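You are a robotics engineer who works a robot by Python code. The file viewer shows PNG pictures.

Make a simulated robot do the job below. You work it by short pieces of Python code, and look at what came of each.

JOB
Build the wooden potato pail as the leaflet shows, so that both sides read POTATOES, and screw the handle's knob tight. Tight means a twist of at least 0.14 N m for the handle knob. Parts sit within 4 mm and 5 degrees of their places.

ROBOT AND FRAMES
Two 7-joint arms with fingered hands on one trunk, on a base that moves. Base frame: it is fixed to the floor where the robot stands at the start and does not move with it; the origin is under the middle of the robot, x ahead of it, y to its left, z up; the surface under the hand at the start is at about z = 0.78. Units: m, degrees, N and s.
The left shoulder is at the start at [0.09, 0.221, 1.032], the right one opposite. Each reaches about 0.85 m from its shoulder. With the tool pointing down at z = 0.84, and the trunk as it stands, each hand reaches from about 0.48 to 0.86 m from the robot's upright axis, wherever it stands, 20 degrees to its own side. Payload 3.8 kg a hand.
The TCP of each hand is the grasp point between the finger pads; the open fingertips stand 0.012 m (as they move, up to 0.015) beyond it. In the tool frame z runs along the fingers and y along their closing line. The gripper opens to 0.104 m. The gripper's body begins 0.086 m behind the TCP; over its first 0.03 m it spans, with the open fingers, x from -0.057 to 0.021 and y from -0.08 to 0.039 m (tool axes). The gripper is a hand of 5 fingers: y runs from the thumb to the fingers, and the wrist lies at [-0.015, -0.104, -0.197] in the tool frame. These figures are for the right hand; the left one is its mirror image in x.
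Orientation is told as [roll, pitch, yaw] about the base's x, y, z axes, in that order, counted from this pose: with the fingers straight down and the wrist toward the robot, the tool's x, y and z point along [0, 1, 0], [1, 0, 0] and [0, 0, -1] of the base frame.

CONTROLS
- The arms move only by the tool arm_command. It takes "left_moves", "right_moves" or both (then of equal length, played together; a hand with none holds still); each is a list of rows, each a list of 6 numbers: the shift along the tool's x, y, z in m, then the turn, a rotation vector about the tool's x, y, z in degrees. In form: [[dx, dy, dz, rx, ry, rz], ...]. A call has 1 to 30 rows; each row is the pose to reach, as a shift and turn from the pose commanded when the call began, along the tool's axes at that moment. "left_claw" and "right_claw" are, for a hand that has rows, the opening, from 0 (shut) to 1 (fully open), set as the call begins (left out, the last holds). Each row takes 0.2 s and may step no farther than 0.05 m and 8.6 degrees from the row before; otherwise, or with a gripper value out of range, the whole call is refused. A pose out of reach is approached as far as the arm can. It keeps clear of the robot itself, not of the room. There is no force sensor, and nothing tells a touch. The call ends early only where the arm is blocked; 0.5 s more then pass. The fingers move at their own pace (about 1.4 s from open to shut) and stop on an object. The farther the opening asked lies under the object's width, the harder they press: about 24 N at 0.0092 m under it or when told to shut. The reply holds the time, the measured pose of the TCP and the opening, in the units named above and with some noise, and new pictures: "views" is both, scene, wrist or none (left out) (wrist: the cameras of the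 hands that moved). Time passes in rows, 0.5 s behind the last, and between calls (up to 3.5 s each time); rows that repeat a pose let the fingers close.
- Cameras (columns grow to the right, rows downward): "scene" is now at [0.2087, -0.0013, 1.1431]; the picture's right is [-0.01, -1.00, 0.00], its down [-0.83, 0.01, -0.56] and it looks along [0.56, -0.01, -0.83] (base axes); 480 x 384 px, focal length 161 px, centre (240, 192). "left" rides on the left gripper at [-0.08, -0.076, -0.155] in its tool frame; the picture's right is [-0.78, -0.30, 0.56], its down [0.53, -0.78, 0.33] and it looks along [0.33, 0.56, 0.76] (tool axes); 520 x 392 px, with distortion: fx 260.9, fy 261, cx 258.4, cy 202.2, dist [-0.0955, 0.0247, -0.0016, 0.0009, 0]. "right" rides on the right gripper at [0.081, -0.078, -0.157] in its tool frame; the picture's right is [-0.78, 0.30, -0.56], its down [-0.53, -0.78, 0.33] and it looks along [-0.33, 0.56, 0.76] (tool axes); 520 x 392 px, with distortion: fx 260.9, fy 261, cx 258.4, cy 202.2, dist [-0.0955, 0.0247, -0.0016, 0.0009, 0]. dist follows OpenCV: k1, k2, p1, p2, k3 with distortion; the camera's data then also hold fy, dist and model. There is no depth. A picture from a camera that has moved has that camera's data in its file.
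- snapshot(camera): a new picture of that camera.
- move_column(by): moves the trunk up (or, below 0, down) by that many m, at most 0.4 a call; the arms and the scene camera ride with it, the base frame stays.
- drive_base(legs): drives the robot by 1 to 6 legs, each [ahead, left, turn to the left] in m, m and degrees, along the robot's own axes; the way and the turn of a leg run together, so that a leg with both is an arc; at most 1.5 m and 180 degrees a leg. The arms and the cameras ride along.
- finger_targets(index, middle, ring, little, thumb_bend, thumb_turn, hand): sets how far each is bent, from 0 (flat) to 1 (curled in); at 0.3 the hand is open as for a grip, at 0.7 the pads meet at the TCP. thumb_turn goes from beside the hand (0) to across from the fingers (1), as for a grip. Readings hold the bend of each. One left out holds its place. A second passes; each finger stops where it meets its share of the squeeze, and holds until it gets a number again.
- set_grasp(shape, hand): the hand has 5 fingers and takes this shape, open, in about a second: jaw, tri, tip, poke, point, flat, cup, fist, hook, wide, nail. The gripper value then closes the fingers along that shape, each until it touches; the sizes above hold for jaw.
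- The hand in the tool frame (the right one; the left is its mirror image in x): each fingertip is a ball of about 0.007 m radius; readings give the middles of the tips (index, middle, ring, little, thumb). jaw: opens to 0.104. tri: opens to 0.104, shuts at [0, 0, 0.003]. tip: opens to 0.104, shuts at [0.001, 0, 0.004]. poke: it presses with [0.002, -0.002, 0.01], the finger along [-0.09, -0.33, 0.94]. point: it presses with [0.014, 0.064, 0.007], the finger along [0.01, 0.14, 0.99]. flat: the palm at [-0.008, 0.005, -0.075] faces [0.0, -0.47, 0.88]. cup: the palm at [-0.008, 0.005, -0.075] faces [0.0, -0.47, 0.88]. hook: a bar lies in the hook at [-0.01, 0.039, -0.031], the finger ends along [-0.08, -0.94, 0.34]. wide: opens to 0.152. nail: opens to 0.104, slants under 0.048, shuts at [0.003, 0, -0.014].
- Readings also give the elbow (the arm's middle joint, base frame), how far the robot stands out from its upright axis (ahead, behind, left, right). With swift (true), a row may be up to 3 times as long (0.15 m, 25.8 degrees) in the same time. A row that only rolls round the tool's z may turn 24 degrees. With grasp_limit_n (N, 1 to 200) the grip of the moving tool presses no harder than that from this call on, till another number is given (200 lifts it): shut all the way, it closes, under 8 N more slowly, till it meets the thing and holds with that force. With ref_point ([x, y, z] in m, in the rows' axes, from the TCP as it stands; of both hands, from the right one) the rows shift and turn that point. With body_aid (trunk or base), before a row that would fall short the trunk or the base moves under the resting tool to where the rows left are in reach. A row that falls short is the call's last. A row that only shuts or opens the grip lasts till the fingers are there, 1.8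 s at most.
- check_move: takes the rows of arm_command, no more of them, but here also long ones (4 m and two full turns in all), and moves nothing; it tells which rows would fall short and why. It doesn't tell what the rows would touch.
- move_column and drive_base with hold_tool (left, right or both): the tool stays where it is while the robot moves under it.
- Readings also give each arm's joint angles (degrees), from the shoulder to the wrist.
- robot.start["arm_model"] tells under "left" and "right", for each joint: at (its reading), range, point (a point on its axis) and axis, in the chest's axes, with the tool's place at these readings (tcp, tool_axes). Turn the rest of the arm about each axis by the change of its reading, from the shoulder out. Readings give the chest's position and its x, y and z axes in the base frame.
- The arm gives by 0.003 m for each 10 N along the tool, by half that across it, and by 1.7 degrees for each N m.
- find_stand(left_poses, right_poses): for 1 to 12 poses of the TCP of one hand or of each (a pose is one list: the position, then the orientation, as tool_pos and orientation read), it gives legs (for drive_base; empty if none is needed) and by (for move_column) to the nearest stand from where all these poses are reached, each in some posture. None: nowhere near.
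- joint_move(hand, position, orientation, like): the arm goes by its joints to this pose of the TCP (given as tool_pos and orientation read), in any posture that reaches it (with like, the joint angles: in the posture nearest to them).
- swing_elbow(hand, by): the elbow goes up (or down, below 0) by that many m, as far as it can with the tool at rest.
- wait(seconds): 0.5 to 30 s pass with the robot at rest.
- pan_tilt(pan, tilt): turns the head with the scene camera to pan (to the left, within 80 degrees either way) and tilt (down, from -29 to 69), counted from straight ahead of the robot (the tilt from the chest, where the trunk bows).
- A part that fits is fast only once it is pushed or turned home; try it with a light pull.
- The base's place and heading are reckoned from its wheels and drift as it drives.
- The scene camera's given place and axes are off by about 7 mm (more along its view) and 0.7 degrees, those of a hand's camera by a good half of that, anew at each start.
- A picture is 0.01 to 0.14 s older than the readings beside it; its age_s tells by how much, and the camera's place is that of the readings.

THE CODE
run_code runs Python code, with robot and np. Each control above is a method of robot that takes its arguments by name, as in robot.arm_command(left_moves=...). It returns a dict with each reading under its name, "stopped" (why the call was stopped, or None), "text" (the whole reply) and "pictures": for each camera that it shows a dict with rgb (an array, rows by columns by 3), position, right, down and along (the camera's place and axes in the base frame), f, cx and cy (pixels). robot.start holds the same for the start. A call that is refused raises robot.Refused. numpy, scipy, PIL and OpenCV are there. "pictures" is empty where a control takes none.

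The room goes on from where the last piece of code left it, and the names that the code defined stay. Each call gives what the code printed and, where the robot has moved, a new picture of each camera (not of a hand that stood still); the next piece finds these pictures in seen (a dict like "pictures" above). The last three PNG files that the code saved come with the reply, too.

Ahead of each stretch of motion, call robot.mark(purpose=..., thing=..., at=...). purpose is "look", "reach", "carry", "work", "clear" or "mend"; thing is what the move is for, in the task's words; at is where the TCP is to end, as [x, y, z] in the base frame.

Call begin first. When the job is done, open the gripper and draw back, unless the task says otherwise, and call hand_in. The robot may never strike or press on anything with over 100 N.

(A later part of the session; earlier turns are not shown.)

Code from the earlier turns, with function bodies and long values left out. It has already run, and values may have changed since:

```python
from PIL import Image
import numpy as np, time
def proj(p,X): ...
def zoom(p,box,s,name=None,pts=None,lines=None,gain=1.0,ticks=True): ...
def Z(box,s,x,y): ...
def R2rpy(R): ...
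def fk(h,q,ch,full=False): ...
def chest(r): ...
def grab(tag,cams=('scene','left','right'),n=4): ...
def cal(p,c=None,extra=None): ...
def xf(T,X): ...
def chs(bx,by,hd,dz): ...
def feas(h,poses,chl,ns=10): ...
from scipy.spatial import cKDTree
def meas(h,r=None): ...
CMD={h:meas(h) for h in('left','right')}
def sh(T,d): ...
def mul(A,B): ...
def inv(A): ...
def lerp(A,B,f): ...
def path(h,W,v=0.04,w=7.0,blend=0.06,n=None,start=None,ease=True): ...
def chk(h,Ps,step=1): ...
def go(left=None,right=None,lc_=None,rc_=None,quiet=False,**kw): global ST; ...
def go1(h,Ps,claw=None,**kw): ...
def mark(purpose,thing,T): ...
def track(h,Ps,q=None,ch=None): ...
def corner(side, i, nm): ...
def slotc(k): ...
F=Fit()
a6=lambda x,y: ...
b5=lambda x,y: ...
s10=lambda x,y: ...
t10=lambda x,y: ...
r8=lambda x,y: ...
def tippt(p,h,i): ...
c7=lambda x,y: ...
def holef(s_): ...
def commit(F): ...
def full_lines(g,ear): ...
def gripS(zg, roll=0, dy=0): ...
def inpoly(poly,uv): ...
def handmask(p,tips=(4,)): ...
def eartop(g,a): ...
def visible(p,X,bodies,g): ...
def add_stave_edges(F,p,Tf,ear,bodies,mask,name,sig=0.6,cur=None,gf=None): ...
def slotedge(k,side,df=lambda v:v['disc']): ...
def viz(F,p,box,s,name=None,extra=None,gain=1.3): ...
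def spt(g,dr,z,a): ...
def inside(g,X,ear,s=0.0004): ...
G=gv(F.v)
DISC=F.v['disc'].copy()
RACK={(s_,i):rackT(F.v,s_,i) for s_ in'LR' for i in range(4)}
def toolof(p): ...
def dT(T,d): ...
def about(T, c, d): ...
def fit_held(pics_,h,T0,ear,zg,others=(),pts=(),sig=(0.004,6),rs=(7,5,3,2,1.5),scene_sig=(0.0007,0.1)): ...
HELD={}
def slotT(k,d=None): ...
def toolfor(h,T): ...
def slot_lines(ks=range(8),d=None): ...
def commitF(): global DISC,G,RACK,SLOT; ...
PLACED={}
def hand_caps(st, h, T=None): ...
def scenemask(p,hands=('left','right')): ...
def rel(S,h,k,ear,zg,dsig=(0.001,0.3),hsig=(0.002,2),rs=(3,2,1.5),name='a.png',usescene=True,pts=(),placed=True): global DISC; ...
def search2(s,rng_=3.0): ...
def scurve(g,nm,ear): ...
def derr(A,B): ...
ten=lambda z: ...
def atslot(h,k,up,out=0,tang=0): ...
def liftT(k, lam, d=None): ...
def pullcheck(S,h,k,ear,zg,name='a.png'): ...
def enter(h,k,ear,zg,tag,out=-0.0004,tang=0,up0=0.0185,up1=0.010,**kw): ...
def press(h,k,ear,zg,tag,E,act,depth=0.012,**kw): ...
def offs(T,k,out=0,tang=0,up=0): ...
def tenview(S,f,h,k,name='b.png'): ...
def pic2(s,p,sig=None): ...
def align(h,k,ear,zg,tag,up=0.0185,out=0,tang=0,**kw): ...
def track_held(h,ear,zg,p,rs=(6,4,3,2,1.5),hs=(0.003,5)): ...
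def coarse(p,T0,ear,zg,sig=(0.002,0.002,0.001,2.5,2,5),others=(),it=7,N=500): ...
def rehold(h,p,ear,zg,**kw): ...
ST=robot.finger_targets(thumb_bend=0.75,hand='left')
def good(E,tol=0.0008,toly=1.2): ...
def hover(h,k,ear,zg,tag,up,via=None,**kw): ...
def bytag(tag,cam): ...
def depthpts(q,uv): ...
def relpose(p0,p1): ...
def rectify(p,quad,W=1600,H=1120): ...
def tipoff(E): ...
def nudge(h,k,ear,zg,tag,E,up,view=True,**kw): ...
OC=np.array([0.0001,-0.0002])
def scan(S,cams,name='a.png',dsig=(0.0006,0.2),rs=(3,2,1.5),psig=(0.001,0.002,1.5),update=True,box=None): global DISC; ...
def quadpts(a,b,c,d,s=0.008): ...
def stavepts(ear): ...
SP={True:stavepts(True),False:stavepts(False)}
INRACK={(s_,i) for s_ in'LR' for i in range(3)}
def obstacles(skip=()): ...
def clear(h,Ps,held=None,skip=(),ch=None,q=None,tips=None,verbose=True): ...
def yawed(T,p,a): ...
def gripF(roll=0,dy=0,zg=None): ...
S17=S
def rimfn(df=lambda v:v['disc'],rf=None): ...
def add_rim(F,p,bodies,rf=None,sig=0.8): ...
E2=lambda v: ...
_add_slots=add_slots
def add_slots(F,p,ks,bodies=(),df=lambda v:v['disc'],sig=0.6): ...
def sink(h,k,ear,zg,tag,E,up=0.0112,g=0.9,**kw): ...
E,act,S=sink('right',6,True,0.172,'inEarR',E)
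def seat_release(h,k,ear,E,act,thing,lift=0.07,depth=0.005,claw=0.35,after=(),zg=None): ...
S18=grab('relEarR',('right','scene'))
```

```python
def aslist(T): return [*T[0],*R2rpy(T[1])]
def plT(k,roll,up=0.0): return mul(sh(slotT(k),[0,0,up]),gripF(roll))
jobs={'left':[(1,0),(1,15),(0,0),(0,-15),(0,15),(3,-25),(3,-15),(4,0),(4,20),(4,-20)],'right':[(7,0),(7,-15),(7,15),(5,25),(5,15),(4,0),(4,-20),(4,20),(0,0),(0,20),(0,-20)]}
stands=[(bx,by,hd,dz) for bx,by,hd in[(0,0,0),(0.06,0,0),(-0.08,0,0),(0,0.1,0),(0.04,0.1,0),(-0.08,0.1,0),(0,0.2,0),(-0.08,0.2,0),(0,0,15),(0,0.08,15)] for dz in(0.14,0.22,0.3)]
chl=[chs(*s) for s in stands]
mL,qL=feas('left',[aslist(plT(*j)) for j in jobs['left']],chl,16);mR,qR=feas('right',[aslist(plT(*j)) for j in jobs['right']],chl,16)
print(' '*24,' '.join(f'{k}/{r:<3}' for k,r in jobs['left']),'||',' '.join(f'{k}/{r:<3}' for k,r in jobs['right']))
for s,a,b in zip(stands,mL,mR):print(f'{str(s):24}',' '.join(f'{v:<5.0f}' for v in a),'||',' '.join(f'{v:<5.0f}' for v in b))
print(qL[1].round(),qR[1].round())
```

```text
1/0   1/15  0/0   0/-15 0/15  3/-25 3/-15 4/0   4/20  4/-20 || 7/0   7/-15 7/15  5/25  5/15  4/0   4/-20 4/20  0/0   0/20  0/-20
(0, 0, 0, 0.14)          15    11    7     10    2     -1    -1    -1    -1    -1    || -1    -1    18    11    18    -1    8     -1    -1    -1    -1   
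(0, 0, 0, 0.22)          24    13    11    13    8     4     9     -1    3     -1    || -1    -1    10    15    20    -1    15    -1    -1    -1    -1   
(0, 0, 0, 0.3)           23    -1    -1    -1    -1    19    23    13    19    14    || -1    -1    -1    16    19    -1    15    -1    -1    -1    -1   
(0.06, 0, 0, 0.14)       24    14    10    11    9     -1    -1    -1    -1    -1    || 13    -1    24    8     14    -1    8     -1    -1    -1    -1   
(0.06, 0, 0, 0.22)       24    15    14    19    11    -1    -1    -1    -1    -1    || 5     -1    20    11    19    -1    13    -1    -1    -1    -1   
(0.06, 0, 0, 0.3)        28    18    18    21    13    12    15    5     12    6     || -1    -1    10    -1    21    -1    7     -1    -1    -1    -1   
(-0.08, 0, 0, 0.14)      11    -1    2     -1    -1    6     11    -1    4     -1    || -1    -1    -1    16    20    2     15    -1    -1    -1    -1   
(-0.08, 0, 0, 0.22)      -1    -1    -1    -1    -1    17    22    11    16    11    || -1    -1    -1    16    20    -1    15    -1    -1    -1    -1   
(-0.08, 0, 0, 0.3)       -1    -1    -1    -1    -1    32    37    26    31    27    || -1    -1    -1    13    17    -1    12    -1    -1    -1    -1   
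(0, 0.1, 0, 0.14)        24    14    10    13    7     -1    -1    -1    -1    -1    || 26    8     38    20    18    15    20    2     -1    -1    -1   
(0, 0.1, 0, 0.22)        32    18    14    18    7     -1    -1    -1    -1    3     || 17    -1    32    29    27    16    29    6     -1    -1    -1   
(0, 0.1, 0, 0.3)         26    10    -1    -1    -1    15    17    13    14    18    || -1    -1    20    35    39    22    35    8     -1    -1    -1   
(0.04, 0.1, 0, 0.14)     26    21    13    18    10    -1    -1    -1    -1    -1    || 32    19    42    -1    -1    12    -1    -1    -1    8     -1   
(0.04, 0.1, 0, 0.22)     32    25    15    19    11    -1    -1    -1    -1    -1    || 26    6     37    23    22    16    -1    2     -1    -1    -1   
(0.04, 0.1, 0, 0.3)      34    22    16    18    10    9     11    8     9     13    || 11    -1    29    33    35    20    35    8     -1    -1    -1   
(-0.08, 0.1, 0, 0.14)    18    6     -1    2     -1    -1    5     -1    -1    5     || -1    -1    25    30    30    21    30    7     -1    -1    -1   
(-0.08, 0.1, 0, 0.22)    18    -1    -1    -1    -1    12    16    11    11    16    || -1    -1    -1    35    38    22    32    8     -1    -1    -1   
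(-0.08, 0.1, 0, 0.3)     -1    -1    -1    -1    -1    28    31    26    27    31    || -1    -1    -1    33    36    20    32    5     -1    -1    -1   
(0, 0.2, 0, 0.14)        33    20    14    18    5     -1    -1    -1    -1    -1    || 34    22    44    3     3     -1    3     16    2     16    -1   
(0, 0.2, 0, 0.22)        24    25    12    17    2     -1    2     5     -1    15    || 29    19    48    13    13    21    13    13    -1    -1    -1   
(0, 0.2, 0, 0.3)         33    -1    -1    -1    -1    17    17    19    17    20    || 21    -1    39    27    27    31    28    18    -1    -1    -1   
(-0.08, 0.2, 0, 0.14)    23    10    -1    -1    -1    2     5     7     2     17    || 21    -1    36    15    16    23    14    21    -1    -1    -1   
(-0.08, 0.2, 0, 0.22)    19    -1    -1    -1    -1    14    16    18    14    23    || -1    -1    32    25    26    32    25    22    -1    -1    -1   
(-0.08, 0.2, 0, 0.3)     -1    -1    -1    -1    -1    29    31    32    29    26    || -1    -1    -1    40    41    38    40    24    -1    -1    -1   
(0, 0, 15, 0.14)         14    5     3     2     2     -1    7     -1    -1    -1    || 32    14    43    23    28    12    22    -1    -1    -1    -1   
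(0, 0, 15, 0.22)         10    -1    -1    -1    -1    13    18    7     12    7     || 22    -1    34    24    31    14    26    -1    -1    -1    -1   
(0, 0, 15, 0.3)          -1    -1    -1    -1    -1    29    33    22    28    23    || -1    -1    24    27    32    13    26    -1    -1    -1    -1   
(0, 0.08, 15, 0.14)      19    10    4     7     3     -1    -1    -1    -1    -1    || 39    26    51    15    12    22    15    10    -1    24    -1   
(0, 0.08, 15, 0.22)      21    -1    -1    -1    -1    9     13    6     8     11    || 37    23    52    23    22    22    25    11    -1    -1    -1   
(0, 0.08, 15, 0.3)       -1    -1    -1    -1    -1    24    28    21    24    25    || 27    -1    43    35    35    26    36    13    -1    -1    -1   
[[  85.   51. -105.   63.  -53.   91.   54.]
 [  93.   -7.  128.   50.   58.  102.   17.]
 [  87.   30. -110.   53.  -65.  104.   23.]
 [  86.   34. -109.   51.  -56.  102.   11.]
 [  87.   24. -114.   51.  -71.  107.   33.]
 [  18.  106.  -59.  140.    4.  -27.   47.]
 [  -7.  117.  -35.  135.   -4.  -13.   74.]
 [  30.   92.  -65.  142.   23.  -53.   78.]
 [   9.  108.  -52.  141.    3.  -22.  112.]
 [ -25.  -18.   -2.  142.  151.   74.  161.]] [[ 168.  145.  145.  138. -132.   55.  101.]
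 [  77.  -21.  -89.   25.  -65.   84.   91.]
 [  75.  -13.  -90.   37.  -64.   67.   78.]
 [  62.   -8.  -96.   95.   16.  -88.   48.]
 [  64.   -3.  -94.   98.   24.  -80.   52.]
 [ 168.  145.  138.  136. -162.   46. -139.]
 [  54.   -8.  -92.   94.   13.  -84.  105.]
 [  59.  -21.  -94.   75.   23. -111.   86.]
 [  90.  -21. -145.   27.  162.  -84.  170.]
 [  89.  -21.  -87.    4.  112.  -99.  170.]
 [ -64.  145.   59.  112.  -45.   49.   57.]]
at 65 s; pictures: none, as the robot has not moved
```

```python
def hand_caps(st,h,T=None):
    T=T or meas(h,st);m=1 if h=='right' else -1;ft=np.array(st[h+'_fingertips']);M=np.array([m,1,1.]);C_=[]
    for i,x in enumerate((0.012,-0.008,-0.027,-0.045)):
        kn=np.array([m*x,0.032,-0.068]);pip=np.array([ft[i][0],0.02,-0.04]) if ft[i][2]<-0.04 else (ft[i]+kn)/2+[0,0.012,0]
        C_+=[(ft[i],pip,0.009,'f%d'%i),(pip,kn,0.011,'f%d'%i)]
    C_+=[(ft[4],np.array([0.005*m,ft[4][1]-0.03,-0.045]),0.011,'thb'),(np.array([0.005*m,ft[4][1]-0.03,-0.045]),np.array([0,-0.04,-0.1]),0.021,'thb2')]
    C_+=[(M*[x,0.02,-0.08],M*[x*.7-.005,-0.05,-0.13],0.02,'palm') for x in(0.003,-0.018,-0.038)]+[(M*[-.015,-.06,-.14],M*[-.015,-.135,-.24],0.043,'wrist'),(M*[0.081,-0.078,-0.157],M*[0.088,-0.09,-0.175],0.025,'cam'),(M*[0.08,-0.09,-0.18],M*[0,-.1,-.19],0.012,'brk')]
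    pts=fk(h,st[h+'_joint angles'],chest(st),True)[2]
    out=[(xf(T,a),xf(T,b),r,n) for a,b,r,n in C_]+[(pts[3],pts[5],0.055,'fore'),(pts[1],pts[3],0.06,'upper')]
    global CAPN;CAPN=[o[3] for o in out];return [o[:3] for o in out]
def clear(h,Ps,held=None,skip=(),ch=None,q=None,tips=None,verbose=True,lim=0.035):
    O=obstacles(skip);tr=track(h,Ps,q=q,ch=ch);best={};ch=ch or chest(ST)
    for i,(T,(q,e)) in enumerate(zip(Ps,tr)):
        st={h+'_fingertips':tips if tips is not None else ST[h+'_fingertips'],h+'_joint angles':q,'chest position':ch[0],'chest axes':ch[1].T}
        caps=hand_caps(st,h,T)
        for (a,b,r),n_ in zip(caps,CAPN):
            X=np.linspace(a,b,8)
            for k,t in O.items():
                d=t.query(X)[0].min()-r
                if d<best.get((k,'hand'),(9,))[0]:best[k,'hand']=(d,i,n_)
        if held is not None:
            X=xf(mul(T,HELD[h]),held)
            for k,t in O.items():
                d=t.query(X)[0].min()
                if d<best.get((k,'held'),(9,))[0]:best[k,'held']=(d,i,'')
    if verbose:print(h,len(Ps),'rows; ik err',round(max(e for q,e in tr),4),'q end',np.round(tr[-1][0]),'|',', '.join(f'{k[0]}-{v[2] or k[1]} {v[0]*1e3:.0f}@{v[1]}' for k,v in sorted(best.items(),key=lambda a:a[1][0]) if v[0]<lim))
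    return best,tr
for h,k,rs_ in(('left',1,(0,)),('left',0,(0,-15)),('left',3,(0,-15,-20,-25)),('right',7,(-8,0,10)),('right',5,(15,20,25)),('right',4,(0,-15))):
    for r_ in rs_:print(k,r_,end=' ');clear(h,[plT(k,r_)],q=(qL if h=='left' else qR)[25 if h=='right' else 1][[j[0] for j in jobs[h]].index(k)],ch=chl[28] if h=='right' or k==3 else None)
gL=mul(RACK['L',2],gripF());HELD['left']=inv(gripF())
def around(k,up,out,roll=0): return mul(mul(slotT(k),(np.array([out,0,up]),np.eye(3))),gripF(roll))
W=[gL,sh(gL,[0,0,0.04]),yawed(gL,[0.525,0.40,0.985],-50),around(1,0.035,0.035),around(1,0.028,0.0),around(1,0,0)]
Ps=path('left',W,blend=0.03);clear('left',Ps[6:],SP[False],skip=('rackL2',));print(chk('left',Ps))
g1=mul(RACK['L',1],gripF(-10));W=[sh(g1,[0,0,.05]),g1,sh(g1,[0,0,0.04]),yawed(g1,[0.55,0.33,1.0],-80),around(0,0.035,0.035,-10),around(0,0,0,-10)]
print(chk('left',path('left',W,blend=0.03)))
```

```text
1 0 left 1 rows; ik err 0.0 q end [  85.   51. -104.   63.  -54.   91.   54.] | slot2-palm 11@0
0 0 left 1 rows; ik err 0.0 q end [  87.   30. -110.   52.  -65.  104.   23.] | slot6-f3 27@0, rackL1-thb2 35@0
0 -15 left 1 rows; ik err 0.0 q end [  84.   34. -106.   50.  -59.  103.   11.] | rackL1-thb2 33@0
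3 0 left 1 rows; ik err 0.0 q end [ 16.  57. -32. 123.  65. -60. -15.] | slot2-palm -19@0
3 -15 left 1 rows; ik err 0.0 q end [ 16.  61. -38. 131.  43. -56.  -6.] | slot2-f3 -4@0
3 -20 left 1 rows; ik err 0.0 q end [ 16.  61. -41. 134.  35. -55.  -3.] | slot2-f3 -1@0
3 -25 left 1 rows; ik err 0.0 q end [ 15.  62. -43. 135.  26. -55.   0.] | slot2-f3 3@0
7 -8 right 1 rows; ik err 0.0 q end [ 79.  11. -94.  51. -58.  81.  93.] | slot6-f0 16@0, leaf-cam 34@0
7 0 right 1 rows; ik err 0.0 q end [ 79.  18. -94.  63. -60.  72.  93.] | slot6-palm 11@0, leaf-cam 23@0
7 10 right 1 rows; ik err 0.0 q end [ 78.  26. -93.  75. -63.  61.  91.] | slot6-palm -3@0, leaf-cam 13@0
5 15 right 1 rows; ik err 0.0 q end [  82.   23. -108.  122.   29.  -80.   74.] | slot6-f3 -3@0
5 20 right 1 rows; ik err 0.0 q end [  82.   19. -110.  121.   29.  -84.   74.] | slot6-f3 -0@0
5 25 right 1 rows; ik err 0.0 q end [  83.   15. -111.  120.   29.  -89.   74.] | slot6-f3 3@0
4 0 right 1 rows; ik err 0.0 q end [  71.    6.  -98.  107.   33. -103.  114.] | slot6-f3 27@0
4 -15 right 1 rows; ik err 0.0 q end [ 68.  15. -99. 117.  23. -93. 121.] | slot6-f3 14@0
left 18 rows; ik err 0.0 q end [  61.   49.  -63.   63.  102. -104. -120.] | slot2-held 0@17, slot2-f0 11@15
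every row is in reach
left fingertips at the last pose, as now bent (base frame): [[0.426, 0.317, 0.929], [0.439, 0.305, 0.928], [0.473, 0.317, 0.987], [0.483, 0.31, 0.994], [0.468, 0.348, 0.929]]
left hand would fall short: row 29, 30 (row 29: the arm would meet the other arm; short by 0.014 m and 176.0 degrees; another posture of the arm reaches the last pose; with body_aid the robot looks for a place from which the rows are in reach)
left fingertips at the last pose, as now bent (base frame): [[0.452, 0.277, 0.927], [0.453, 0.26, 0.93], [0.485, 0.255, 0.991], [0.487, 0.245, 1.0], [0.504, 0.271, 0.929]]
at 65 s; pictures: scene
```

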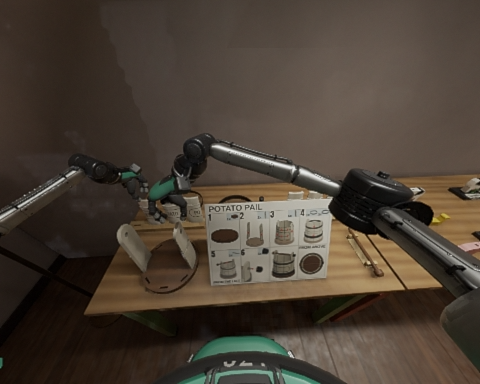

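```python
GR={'left':gripF(),'right':gripF(-5)}
gL=mul(RACK['L',2],GR['left']);gR=mul(RACK['R',2],GR['right'])
CMD['left']=toolof(grab('pre',('left',),1)['left']);CMD['right']=toolof(S18['right'])
c=CMD['right'];pR=path('right',[yawed(c,[0.43,0.16,1.12],-5),yawed(gR,[0.58,-0.25,1.12],20),sh(gR,[0,0,0.07]),gR],v=0.045,blend=0.05)
pR=pR[:-1]+[lerp(pR[-2],gR,.7),gR]
clear('right',pR);print(chk('right',pR))
pL=[CMD['left']]*(len(pR)-6)+path('left',[gL],n=6)
mark('reach','ES and PO staves',gL)
go(left=pL,right=pR)
def pinch(h):
    global ST
    ST=robot.finger_targets(index=0.69,middle=0.69,thumb_bend=0.75,hand=h);print(h,ST[h+'_bend'],ST[h+'_opening'],ST[h+'_fingertips'])
S=grab('atES',('left','right'),2)
lines=[xf(RACK[k],l) for k in INRACK for l in full_lines(G,False)]
a=zoom(cal(S['left']),(170,170,400,330),4,lines=lines,gain=1.3);b=zoom(cal(S['right']),(120,170,350,330),4,lines=lines,gain=1.3)
Image.fromarray(np.hstack([a,b])).save('a.png')
```

```text
right 21 rows; ik err 0.0 q end [ 62.  56. -66.  60.  83. -43.  -2.] | rackR2-f0 8@18
every row is in reach
right fingertips at the last pose, as now bent (base frame): [[0.637, -0.419, 0.93], [0.638, -0.437, 0.928], [0.607, -0.46, 0.986], [0.606, -0.472, 0.991], [0.586, -0.43, 0.93]]
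t 69.3 stopped None base [-0.0002, -0.0001, -0.2] chest [-0.0197, 0.0002, 1.2745]
  left [0.5775, 0.3815, 0.9327] [0.1, -0.2, 2.8] open 0.036 err mm [-1.7  0.6  1.1] deg [ 0.1 -0.2  0.3] q [43.9, 57.8, -46.8, 82.9, 52.2, -52.4, 24.5]
  right [0.6103, -0.4297, 0.9317] [5.2, 0.1, 2.0] open 0.0361 err mm [-2.6 -0.8  0.1] deg [ 0.2  0.1 -0.3] q [62.5, 56.5, -67.8, 60.7, 83.4, -42.9, -1.0]
at 69 s; pictures: scene, right, left, a.png
```

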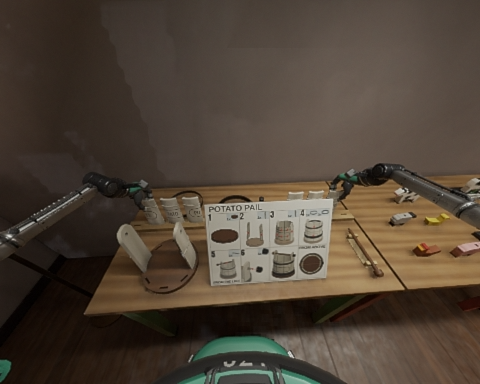

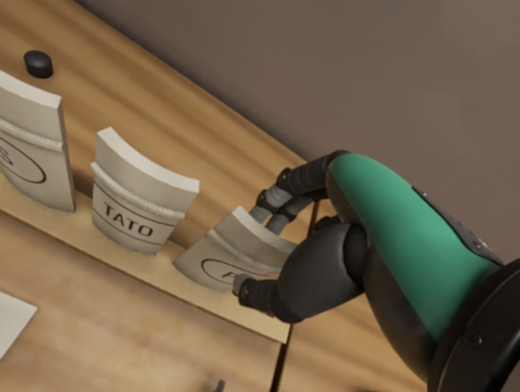

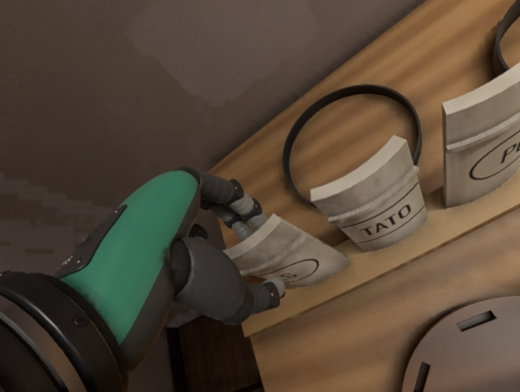

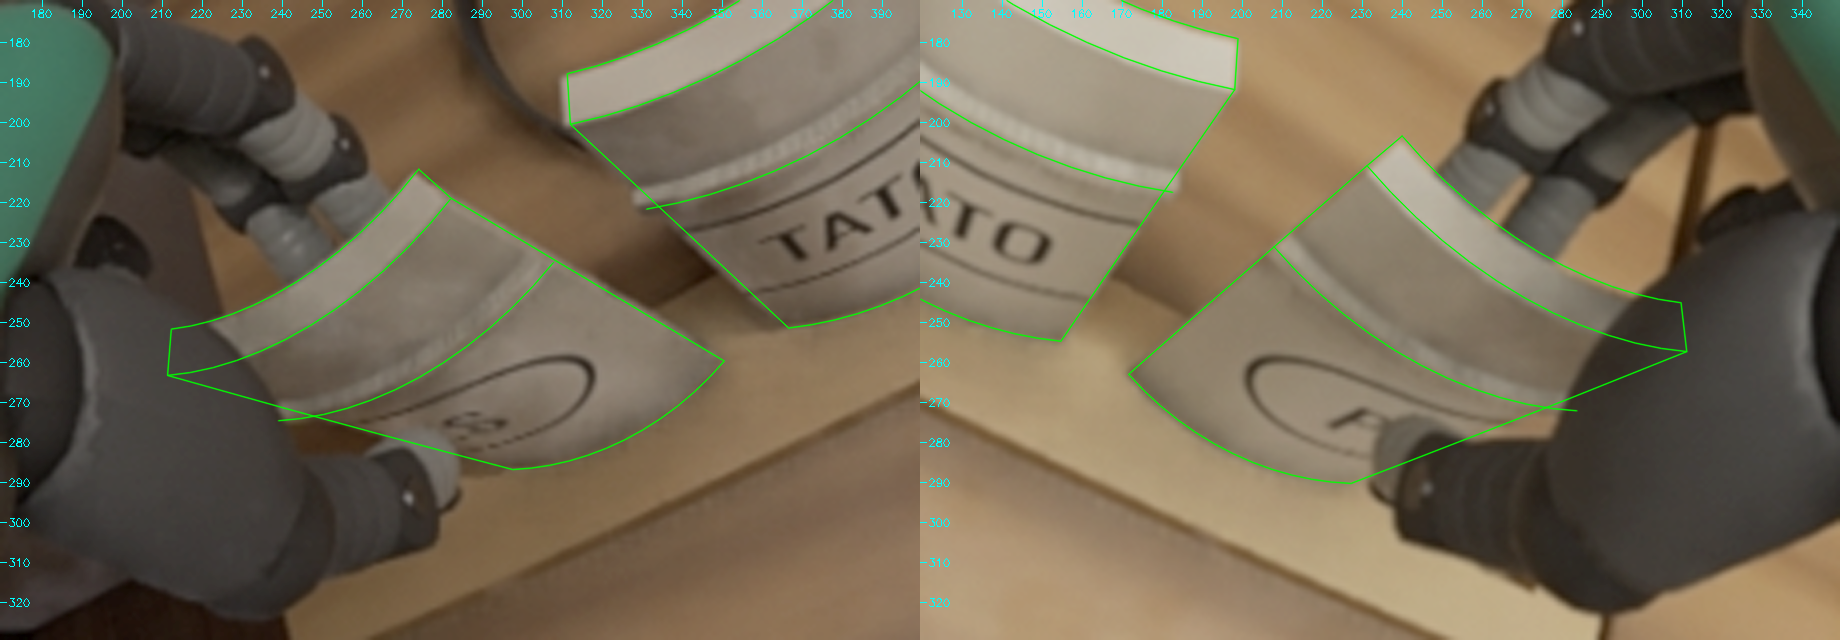

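```python
pinch('left');pinch('right')
for h in GR:HELD[h]=inv(GR[h])
INRACK-={('L',2),('R',2)}
def outside(h,k,up,out): return toolfor(h,mul(slotT(k),(np.array([out,0,up]),np.eye(3))))
tL=outside('left',1,0.030,0.020)
pL=path('left',[sh(gL,[0,0,0.018])],n=3,ease=False);pL+=path('left',[sh(gL,[0,0,0.045]),yawed(gL,[0.53,0.40,0.985],-50),outside('left',1,0.036,0.045),tL],blend=0.025,start=pL[-1],ease=True)
pR=path('right',[sh(gR,[0,0,0.018])],n=3,ease=False);pR+=path('right',[sh(gR,[0,0,0.19])],v=0.03,start=pR[-1])
clear('left',pL,SP[False]);clear('right',pR,SP[False]);mark('carry','ES stave',tL)
go(left=pL,right=pR)
S=grab('outES');rehold('left',S['left'],False,0.128)
E,f=rel(S,'left',1,False,0.128,dsig=(0.0003,0.1));print(HELD['left'][0])
```

```text
left [0.59, 0.6, 0.95, 0.96, 0.71, 1.0] 0.0049 [[-0.0062, 0.017, 0.0072], [0.0106, 0.0167, 0.0071], [0.0249, -0.0069, -0.0556], [0.0368, -0.0077, -0.0615], [-0.0014, -0.0017, 0.0022]]
right [0.59, 0.6, 0.95, 0.96, 0.72, 1.0] 0.005 [[0.0062, 0.0162, 0.0057], [-0.0107, 0.0164, 0.008], [-0.025, -0.0069, -0.0546], [-0.0362, -0.0075, -0.062], [0.0019, -0.0015, 0.0018]]
left 26 rows; ik err 0.0 q end [  65.   48.  -62.   58.  102. -108. -122.] | slot2-f0 11@25, slot2-held 13@25, rackL1-held 20@0
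right 11 rows; ik err 0.0 q end [ 79.  60. -62.  67.  80. -66.   3.] | rackR1-held 20@0
t 77.4 stopped None base [-0.0002, -0.0001, -0.2] chest [-0.0198, -0.0002, 1.2752]
  left [0.4631, 0.3459, 0.9615] [-0.1, 0.1, -132.4] open 0.0053 err mm [-1.4  3.2 -1.1] deg [0.1 0.  0.2] q [59.6, 45.9, -51.6, 58.5, 95.1, -111.2, -121.1]
  right [0.6133, -0.4288, 1.1246] [5.1, 0.1, 2.1] open 0.0056 err mm [0.4 0.1 3. ] deg [ 0.1  0.1 -0.2] q [81.6, 60.3, -65.8, 66.8, 82.1, -64.7, 3.5]
in slot frame (out,tang,up) mm [28.5  7.3 29.2] deg [-0.9 -4.7 12.4] | shift in hand [ 0.7  0.9 -0.1] [ 0.1 -0.3  1. ] | disc moved [0.1 0.  0.3] -0.00 | rms 0.44 med 0.19 sd [0.6 0.4 0.8]
   placed 2 [ 0.1 -0.1  0.3] [-0.1  0.2  0.7]   placed 6 [0.2 0.1 0.1] [0.  0.1 0.4]
[-0.004  -0.0135  0.1304]
at 77 s; pictures: scene, right, left, a.png
```

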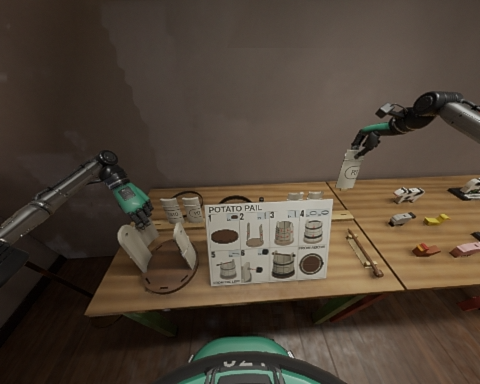

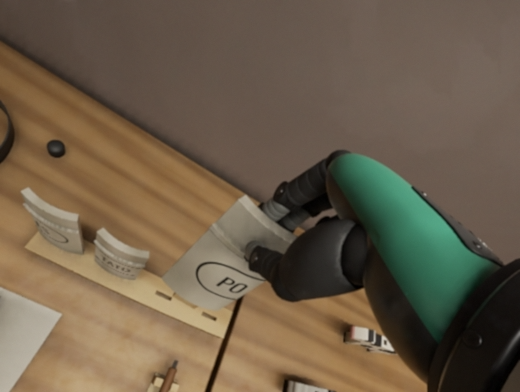

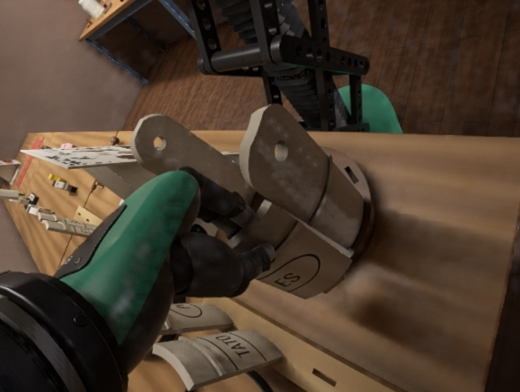

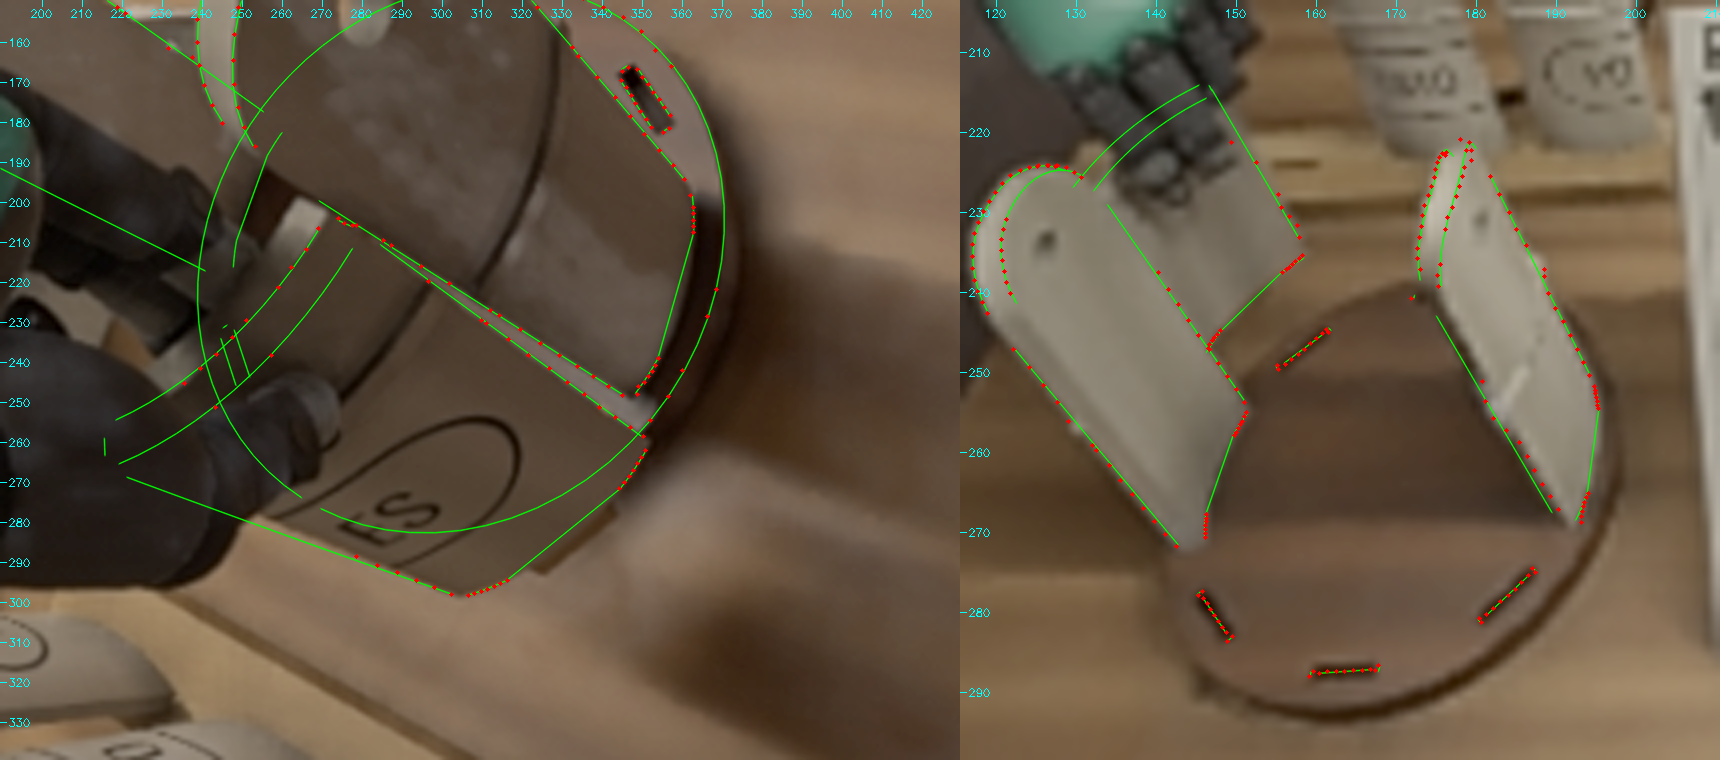

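```python
def prior_held(h,G0):
    ft=np.array(ST[h+'_fingertips']);cy=(ft[4,1]+ft[:2,1].mean())/2
    Hs=inv(G0);zg=G0[0][2];c=xf(Hs,[G['Ro']-G['k']*zg-G['th']/2-G['Rs'],G0[0][1],zg])
    return sh(Hs,[0,cy-c[1],0])
HELD['left']=prior_held('left',GR['left']);rehold('left',S['left'],False,0.128,sig=(0.002,0.001,0.0015,2.5,4,6))
E,f=rel(S,'left',1,False,0.128,dsig=(0.0003,0.1),hsig=(0.0015,2));print(HELD['left'][0])
HELD['right']=prior_held('right',GR['right']);rehold('right',S['right'],False,0.128,sig=(0.002,0.001,0.0015,2.5,4,6));t_,fr=track_held('right',False,0.128,S['right'],rs=(2,1.5));print(t_);viz(fr,S['right'],(130,170,330,330),5,'b.png')
```

```text
in slot frame (out,tang,up) mm [28.6  7.5 30. ] deg [ 0.6 -7.9 12.2] | shift in hand [1.  0.8 0.2] [0.1 0.  1.6] | disc moved [0.1 0.  0.2] 0.00 | rms 0.42 med 0.17 sd [0.6 0.4 0.7]
   placed 2 [ 0.1 -0.   0.3] [-0.1  0.2  0.7]   placed 6 [0.2 0.1 0. ] [0.  0.  0.4]
[-0.0043 -0.0138  0.1294]
right tenon [-15.4  -4.7 130.5] rot [ 6.9 -3.5 -6.1] rms 0.71
at 77 s; pictures: a.png, b.png
```

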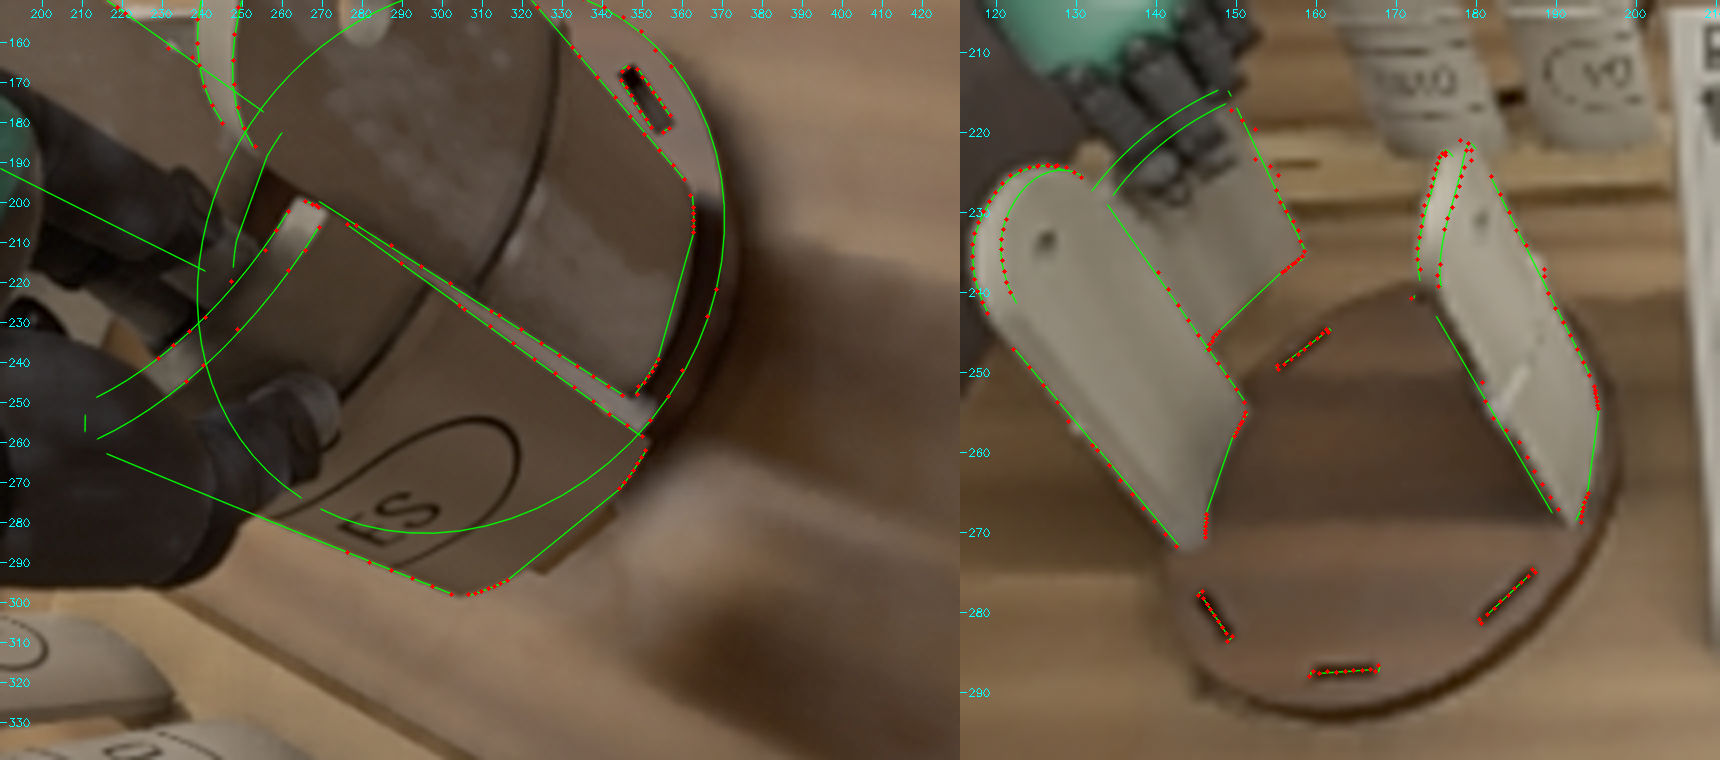

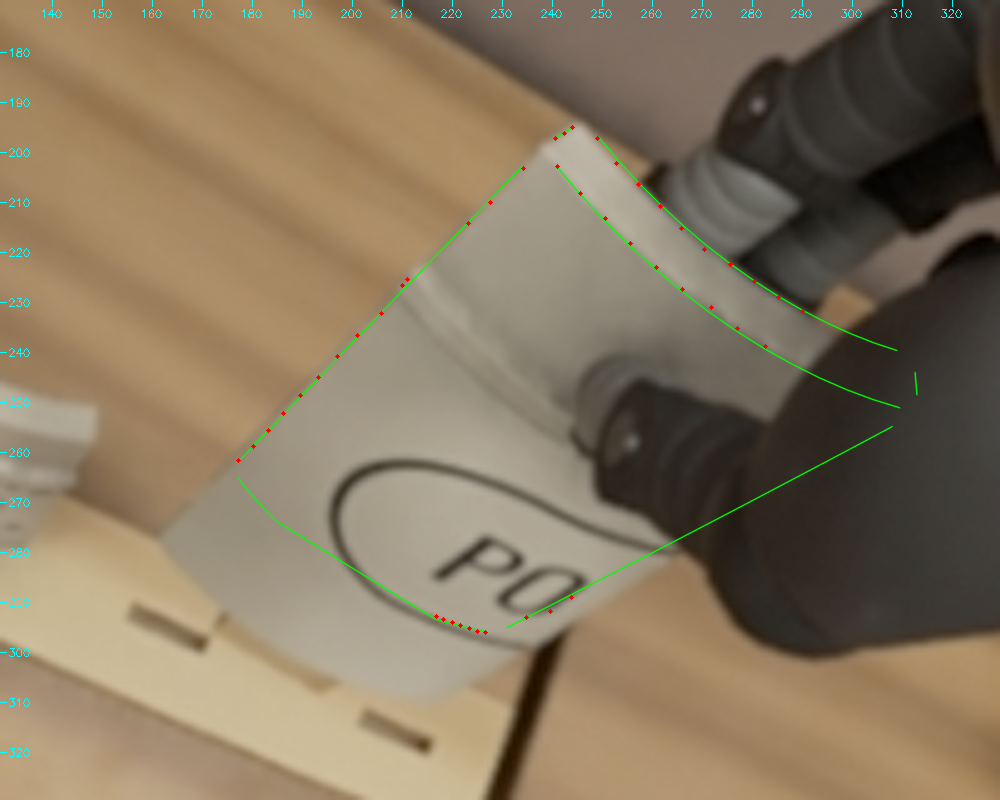

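```python
print(ST['left_fingertips'],ST['left_bend'],ST['right_fingertips'],ST['right_bend'])
T=mul(CMD['left'],HELD['left']);print('gap to ear',cKDTree(xf(slotT(2),SP[True])).query(xf(T,SP[False]))[0].min())
tb=np.array([[.0025,-.0137,0],[.0025,-.0137,-.014],[.0025,.0137,-.014],[.0025,.0137,0]])
q=f.cam(S['left']);Image.fromarray(np.hstack([zoom(q,(220,180,370,310),6,gain=1.7),zoom(q,(220,180,370,310),6,gain=1.7,lines=[xf(T,l) for l in full_lines(G,False)]+[(xf(T,tb),1)])])).save('a.png')
p=S['right'];Tt=toolof(p);z5=lambda x,y:Z((130,170),5,x,y)
pts=[(p,spt(G,0,0,-G['al']),z5(158,540)),(p,spt(G,0,G['H'],-G['al']),z5(540,146)),(p,spt(G,-G['th'],G['H'],-G['al']),z5(579,120)),(p,tb[1],z5(212,630)),(p,tb[2],z5(321,694))]
T2,fr=fit_held([p],'right',mul(Tt,HELD['right']),False,0.128,pts=pts,sig=(0.003,10),rs=(3,2,1.5));HELD['right']=mul(inv(Tt),T2);print(track_held('right',False,0.128,p,rs=(1.5,))[0]);viz(fr,p,(130,170,330,330),5,'b.png',extra=[proj(cal(p),xf(T2,tb))])
print(chk('left',path('left',[outside('left',1,0.03,0.02),outside('left',1,0.02,0),outside('left',1,0,0)])))
```

```text
[[-0.0063, 0.0199, 0.0069], [0.0109, 0.0157, 0.007], [0.0249, -0.0069, -0.0556], [0.0368, -0.0077, -0.0615], [-0.0043, -0.0003, 0.0006]] [0.57, 0.61, 0.95, 0.96, 0.71, 1.0] [[0.0062, 0.0162, 0.0057], [-0.0105, 0.0146, 0.0081], [-0.025, -0.0069, -0.0546], [-0.0362, -0.0075, -0.062], [0.0015, -0.0018, -0.0008]] [0.6, 0.62, 0.95, 0.96, 0.73, 1.0]
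gap to ear 0.002627494378772117
right tenon [ -7.6 -25.5 127.2] rot [  4.  -11.9  -4.6] rms 0.49
every row is in reach
left fingertips at the last pose, as now bent (base frame): [[0.44, 0.325, 0.928], [0.453, 0.313, 0.928], [0.485, 0.321, 0.987], [0.494, 0.312, 0.994], [0.457, 0.335, 0.932]]
at 77 s; pictures: scene, a.png, b.png
```

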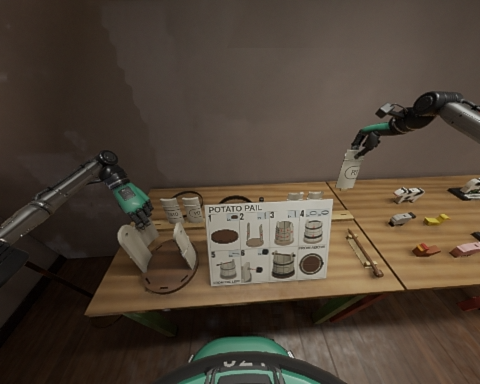

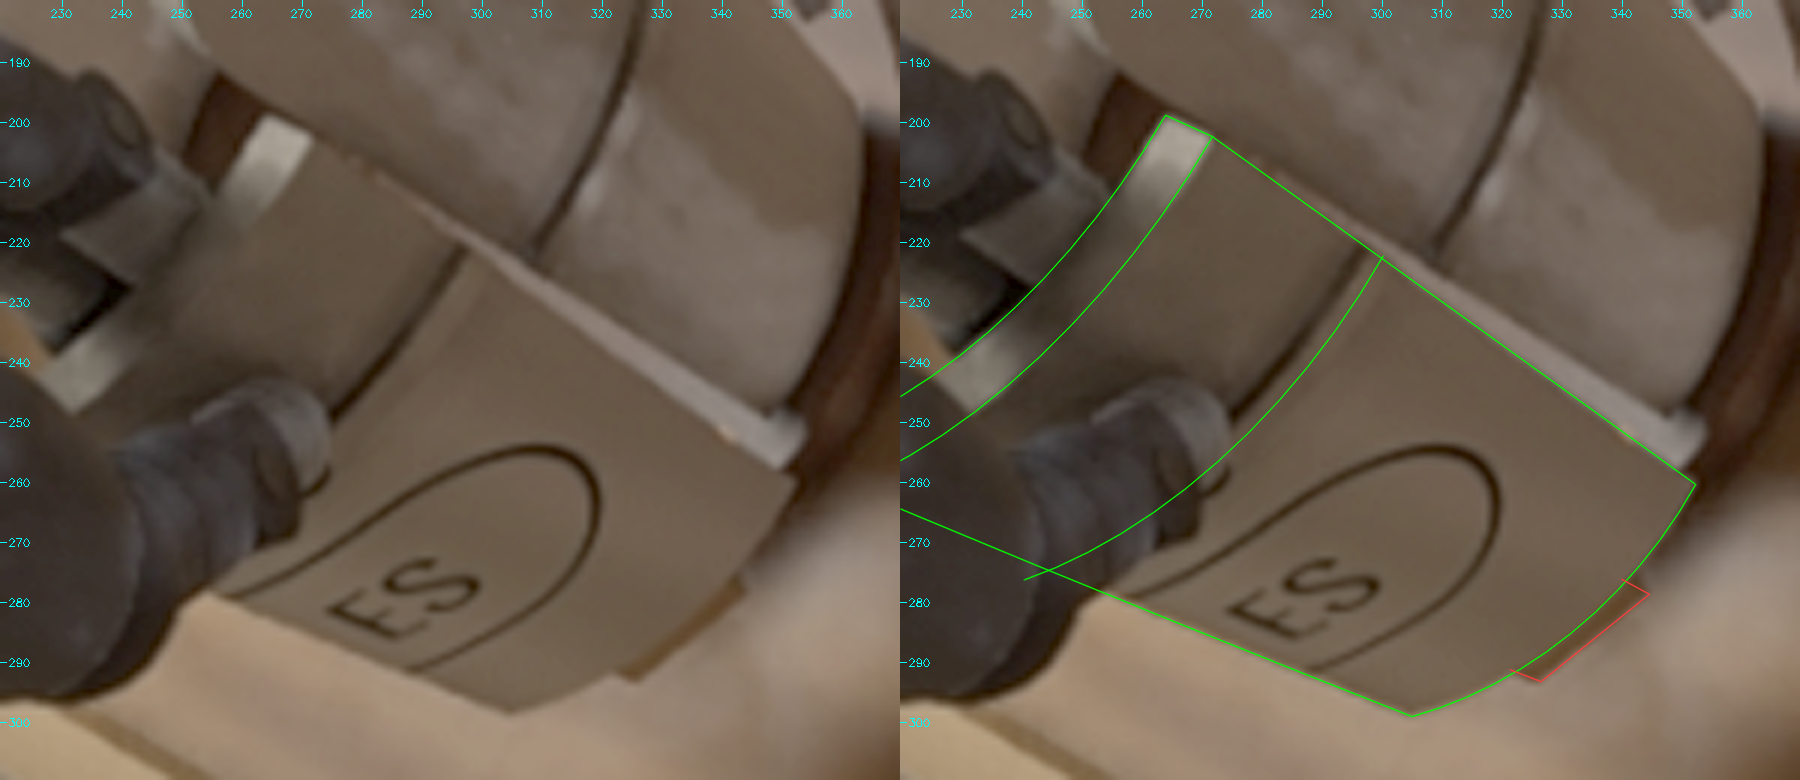

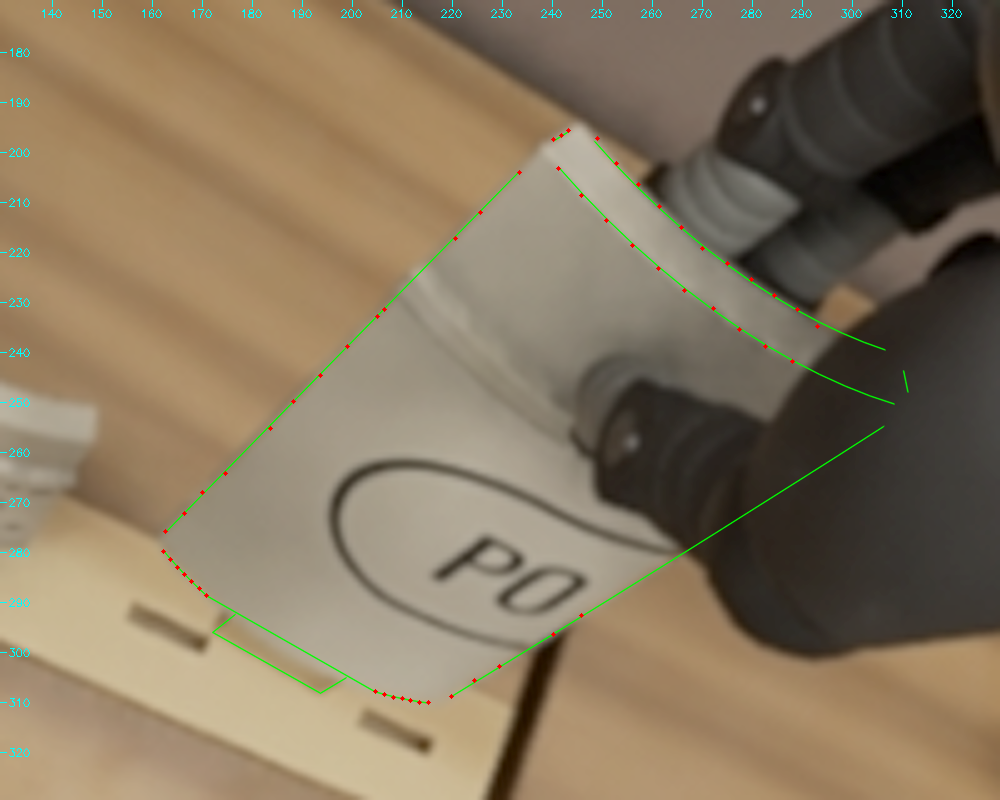

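```python
TEN=dict(x=0.0024,l=0.0138,L=0.014)
_sc2=scurve
def scurve(g,nm,ear):
    if nm=='ten':u=np.linspace(-.85,.85,12)*TEN['l'];return np.c_[np.full(12,TEN['x']),u,np.full(12,-TEN['L'])]
    return _sc2(g,nm,ear)
_ase=add_stave_edges
def add_stave_edges(F,p,Tf,ear,bodies,mask,name,sig=0.6,cur=None,gf=None):
    _ase(F,p,Tf,ear,bodies,mask,name,sig,cur,gf)
    if name=='held' and p['cam']!='scene':
        q=F.cam(p);T=Tf(F.v);X=xf(T,scurve(G,'ten',ear));vis=visible(q,X-T[1][:,0]*0.0008,bodies,G)&(X[:,2]>DISC[2]+0.0005)
        if vis.sum()>3:F.edge(p,lambda v:xf(Tf(v),scurve(G,'ten',ear)),0.7,'ten',mask=lambda uv:vis&mask(uv),thr=4)
E,f=rel(S,'left',1,False,0.128,dsig=(0.0003,0.1),hsig=(0.0015,2),name=None,rs=(1.5,1.5))
def bring(h,k,tag,up=0.021,out=0.0025,first=None,zg=0.128,**kw):
    tgt=outside(h,k,up,out);Ps=path(h,([first] if first else [])+[tgt],v=0.008,w=4,blend=0.008)
    clear(h,Ps,SP[False],lim=0.012);go1(h,Ps,quiet=True)
    S=grab(tag,(h,'scene'));E,f=rel(S,h,k,False,zg,dsig=(0.0003,0.1),hsig=(0.0015,2),rs=(4,3,2,1.5),**kw);tenview(S,f,h,k);print('tip off',np.round((tipoff(E)-OC)*1e3,2));return E,S
mark('carry','ES stave',outside('left',1,0.021,0.0))
E,S=bring('left',1,'hovES',first=outside('left',1,0.030,0.020))
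```

```text
in slot frame (out,tang,up) mm [28.7  7.6 30.1] deg [ 0.6 -7.9 12.3] | shift in hand [0.1 0.  0.1] [-0.  0.  0.] | disc moved [0.1 0.  0.2] 0.00 | rms 0.41 med 0.18 sd [0.6 0.4 0.7]
   placed 2 [ 0.1 -0.   0.2] [-0.1  0.2  0.7]   placed 6 [0.2 0.1 0. ] [0.  0.1 0.3]
left 8 rows; ik err 0.0 q end [  76.   40.  -85.   43.  115. -112. -140.] | slot2-held 3@0, slot2-f0 5@6
in slot frame (out,tang,up) mm [ 4.1  2.3 21.8] deg [ 0.5 -0.1 -1.6] | shift in hand [1.4 3.8 1. ] [ 0.7 -0.  -1.5] | disc moved [ 0.  -0.  -0.1] 0.06 | rms 0.57 med 0.25 sd [0.6 0.4 0.8]
   placed 2 [0.1 0.3 0.2] [0.  0.2 0.9]   placed 6 [0.3 0.  0. ] [0.3 0.  0.5]
tip off [4.02 2.59]
at 79 s; pictures: scene, left, a.png, b.png
```

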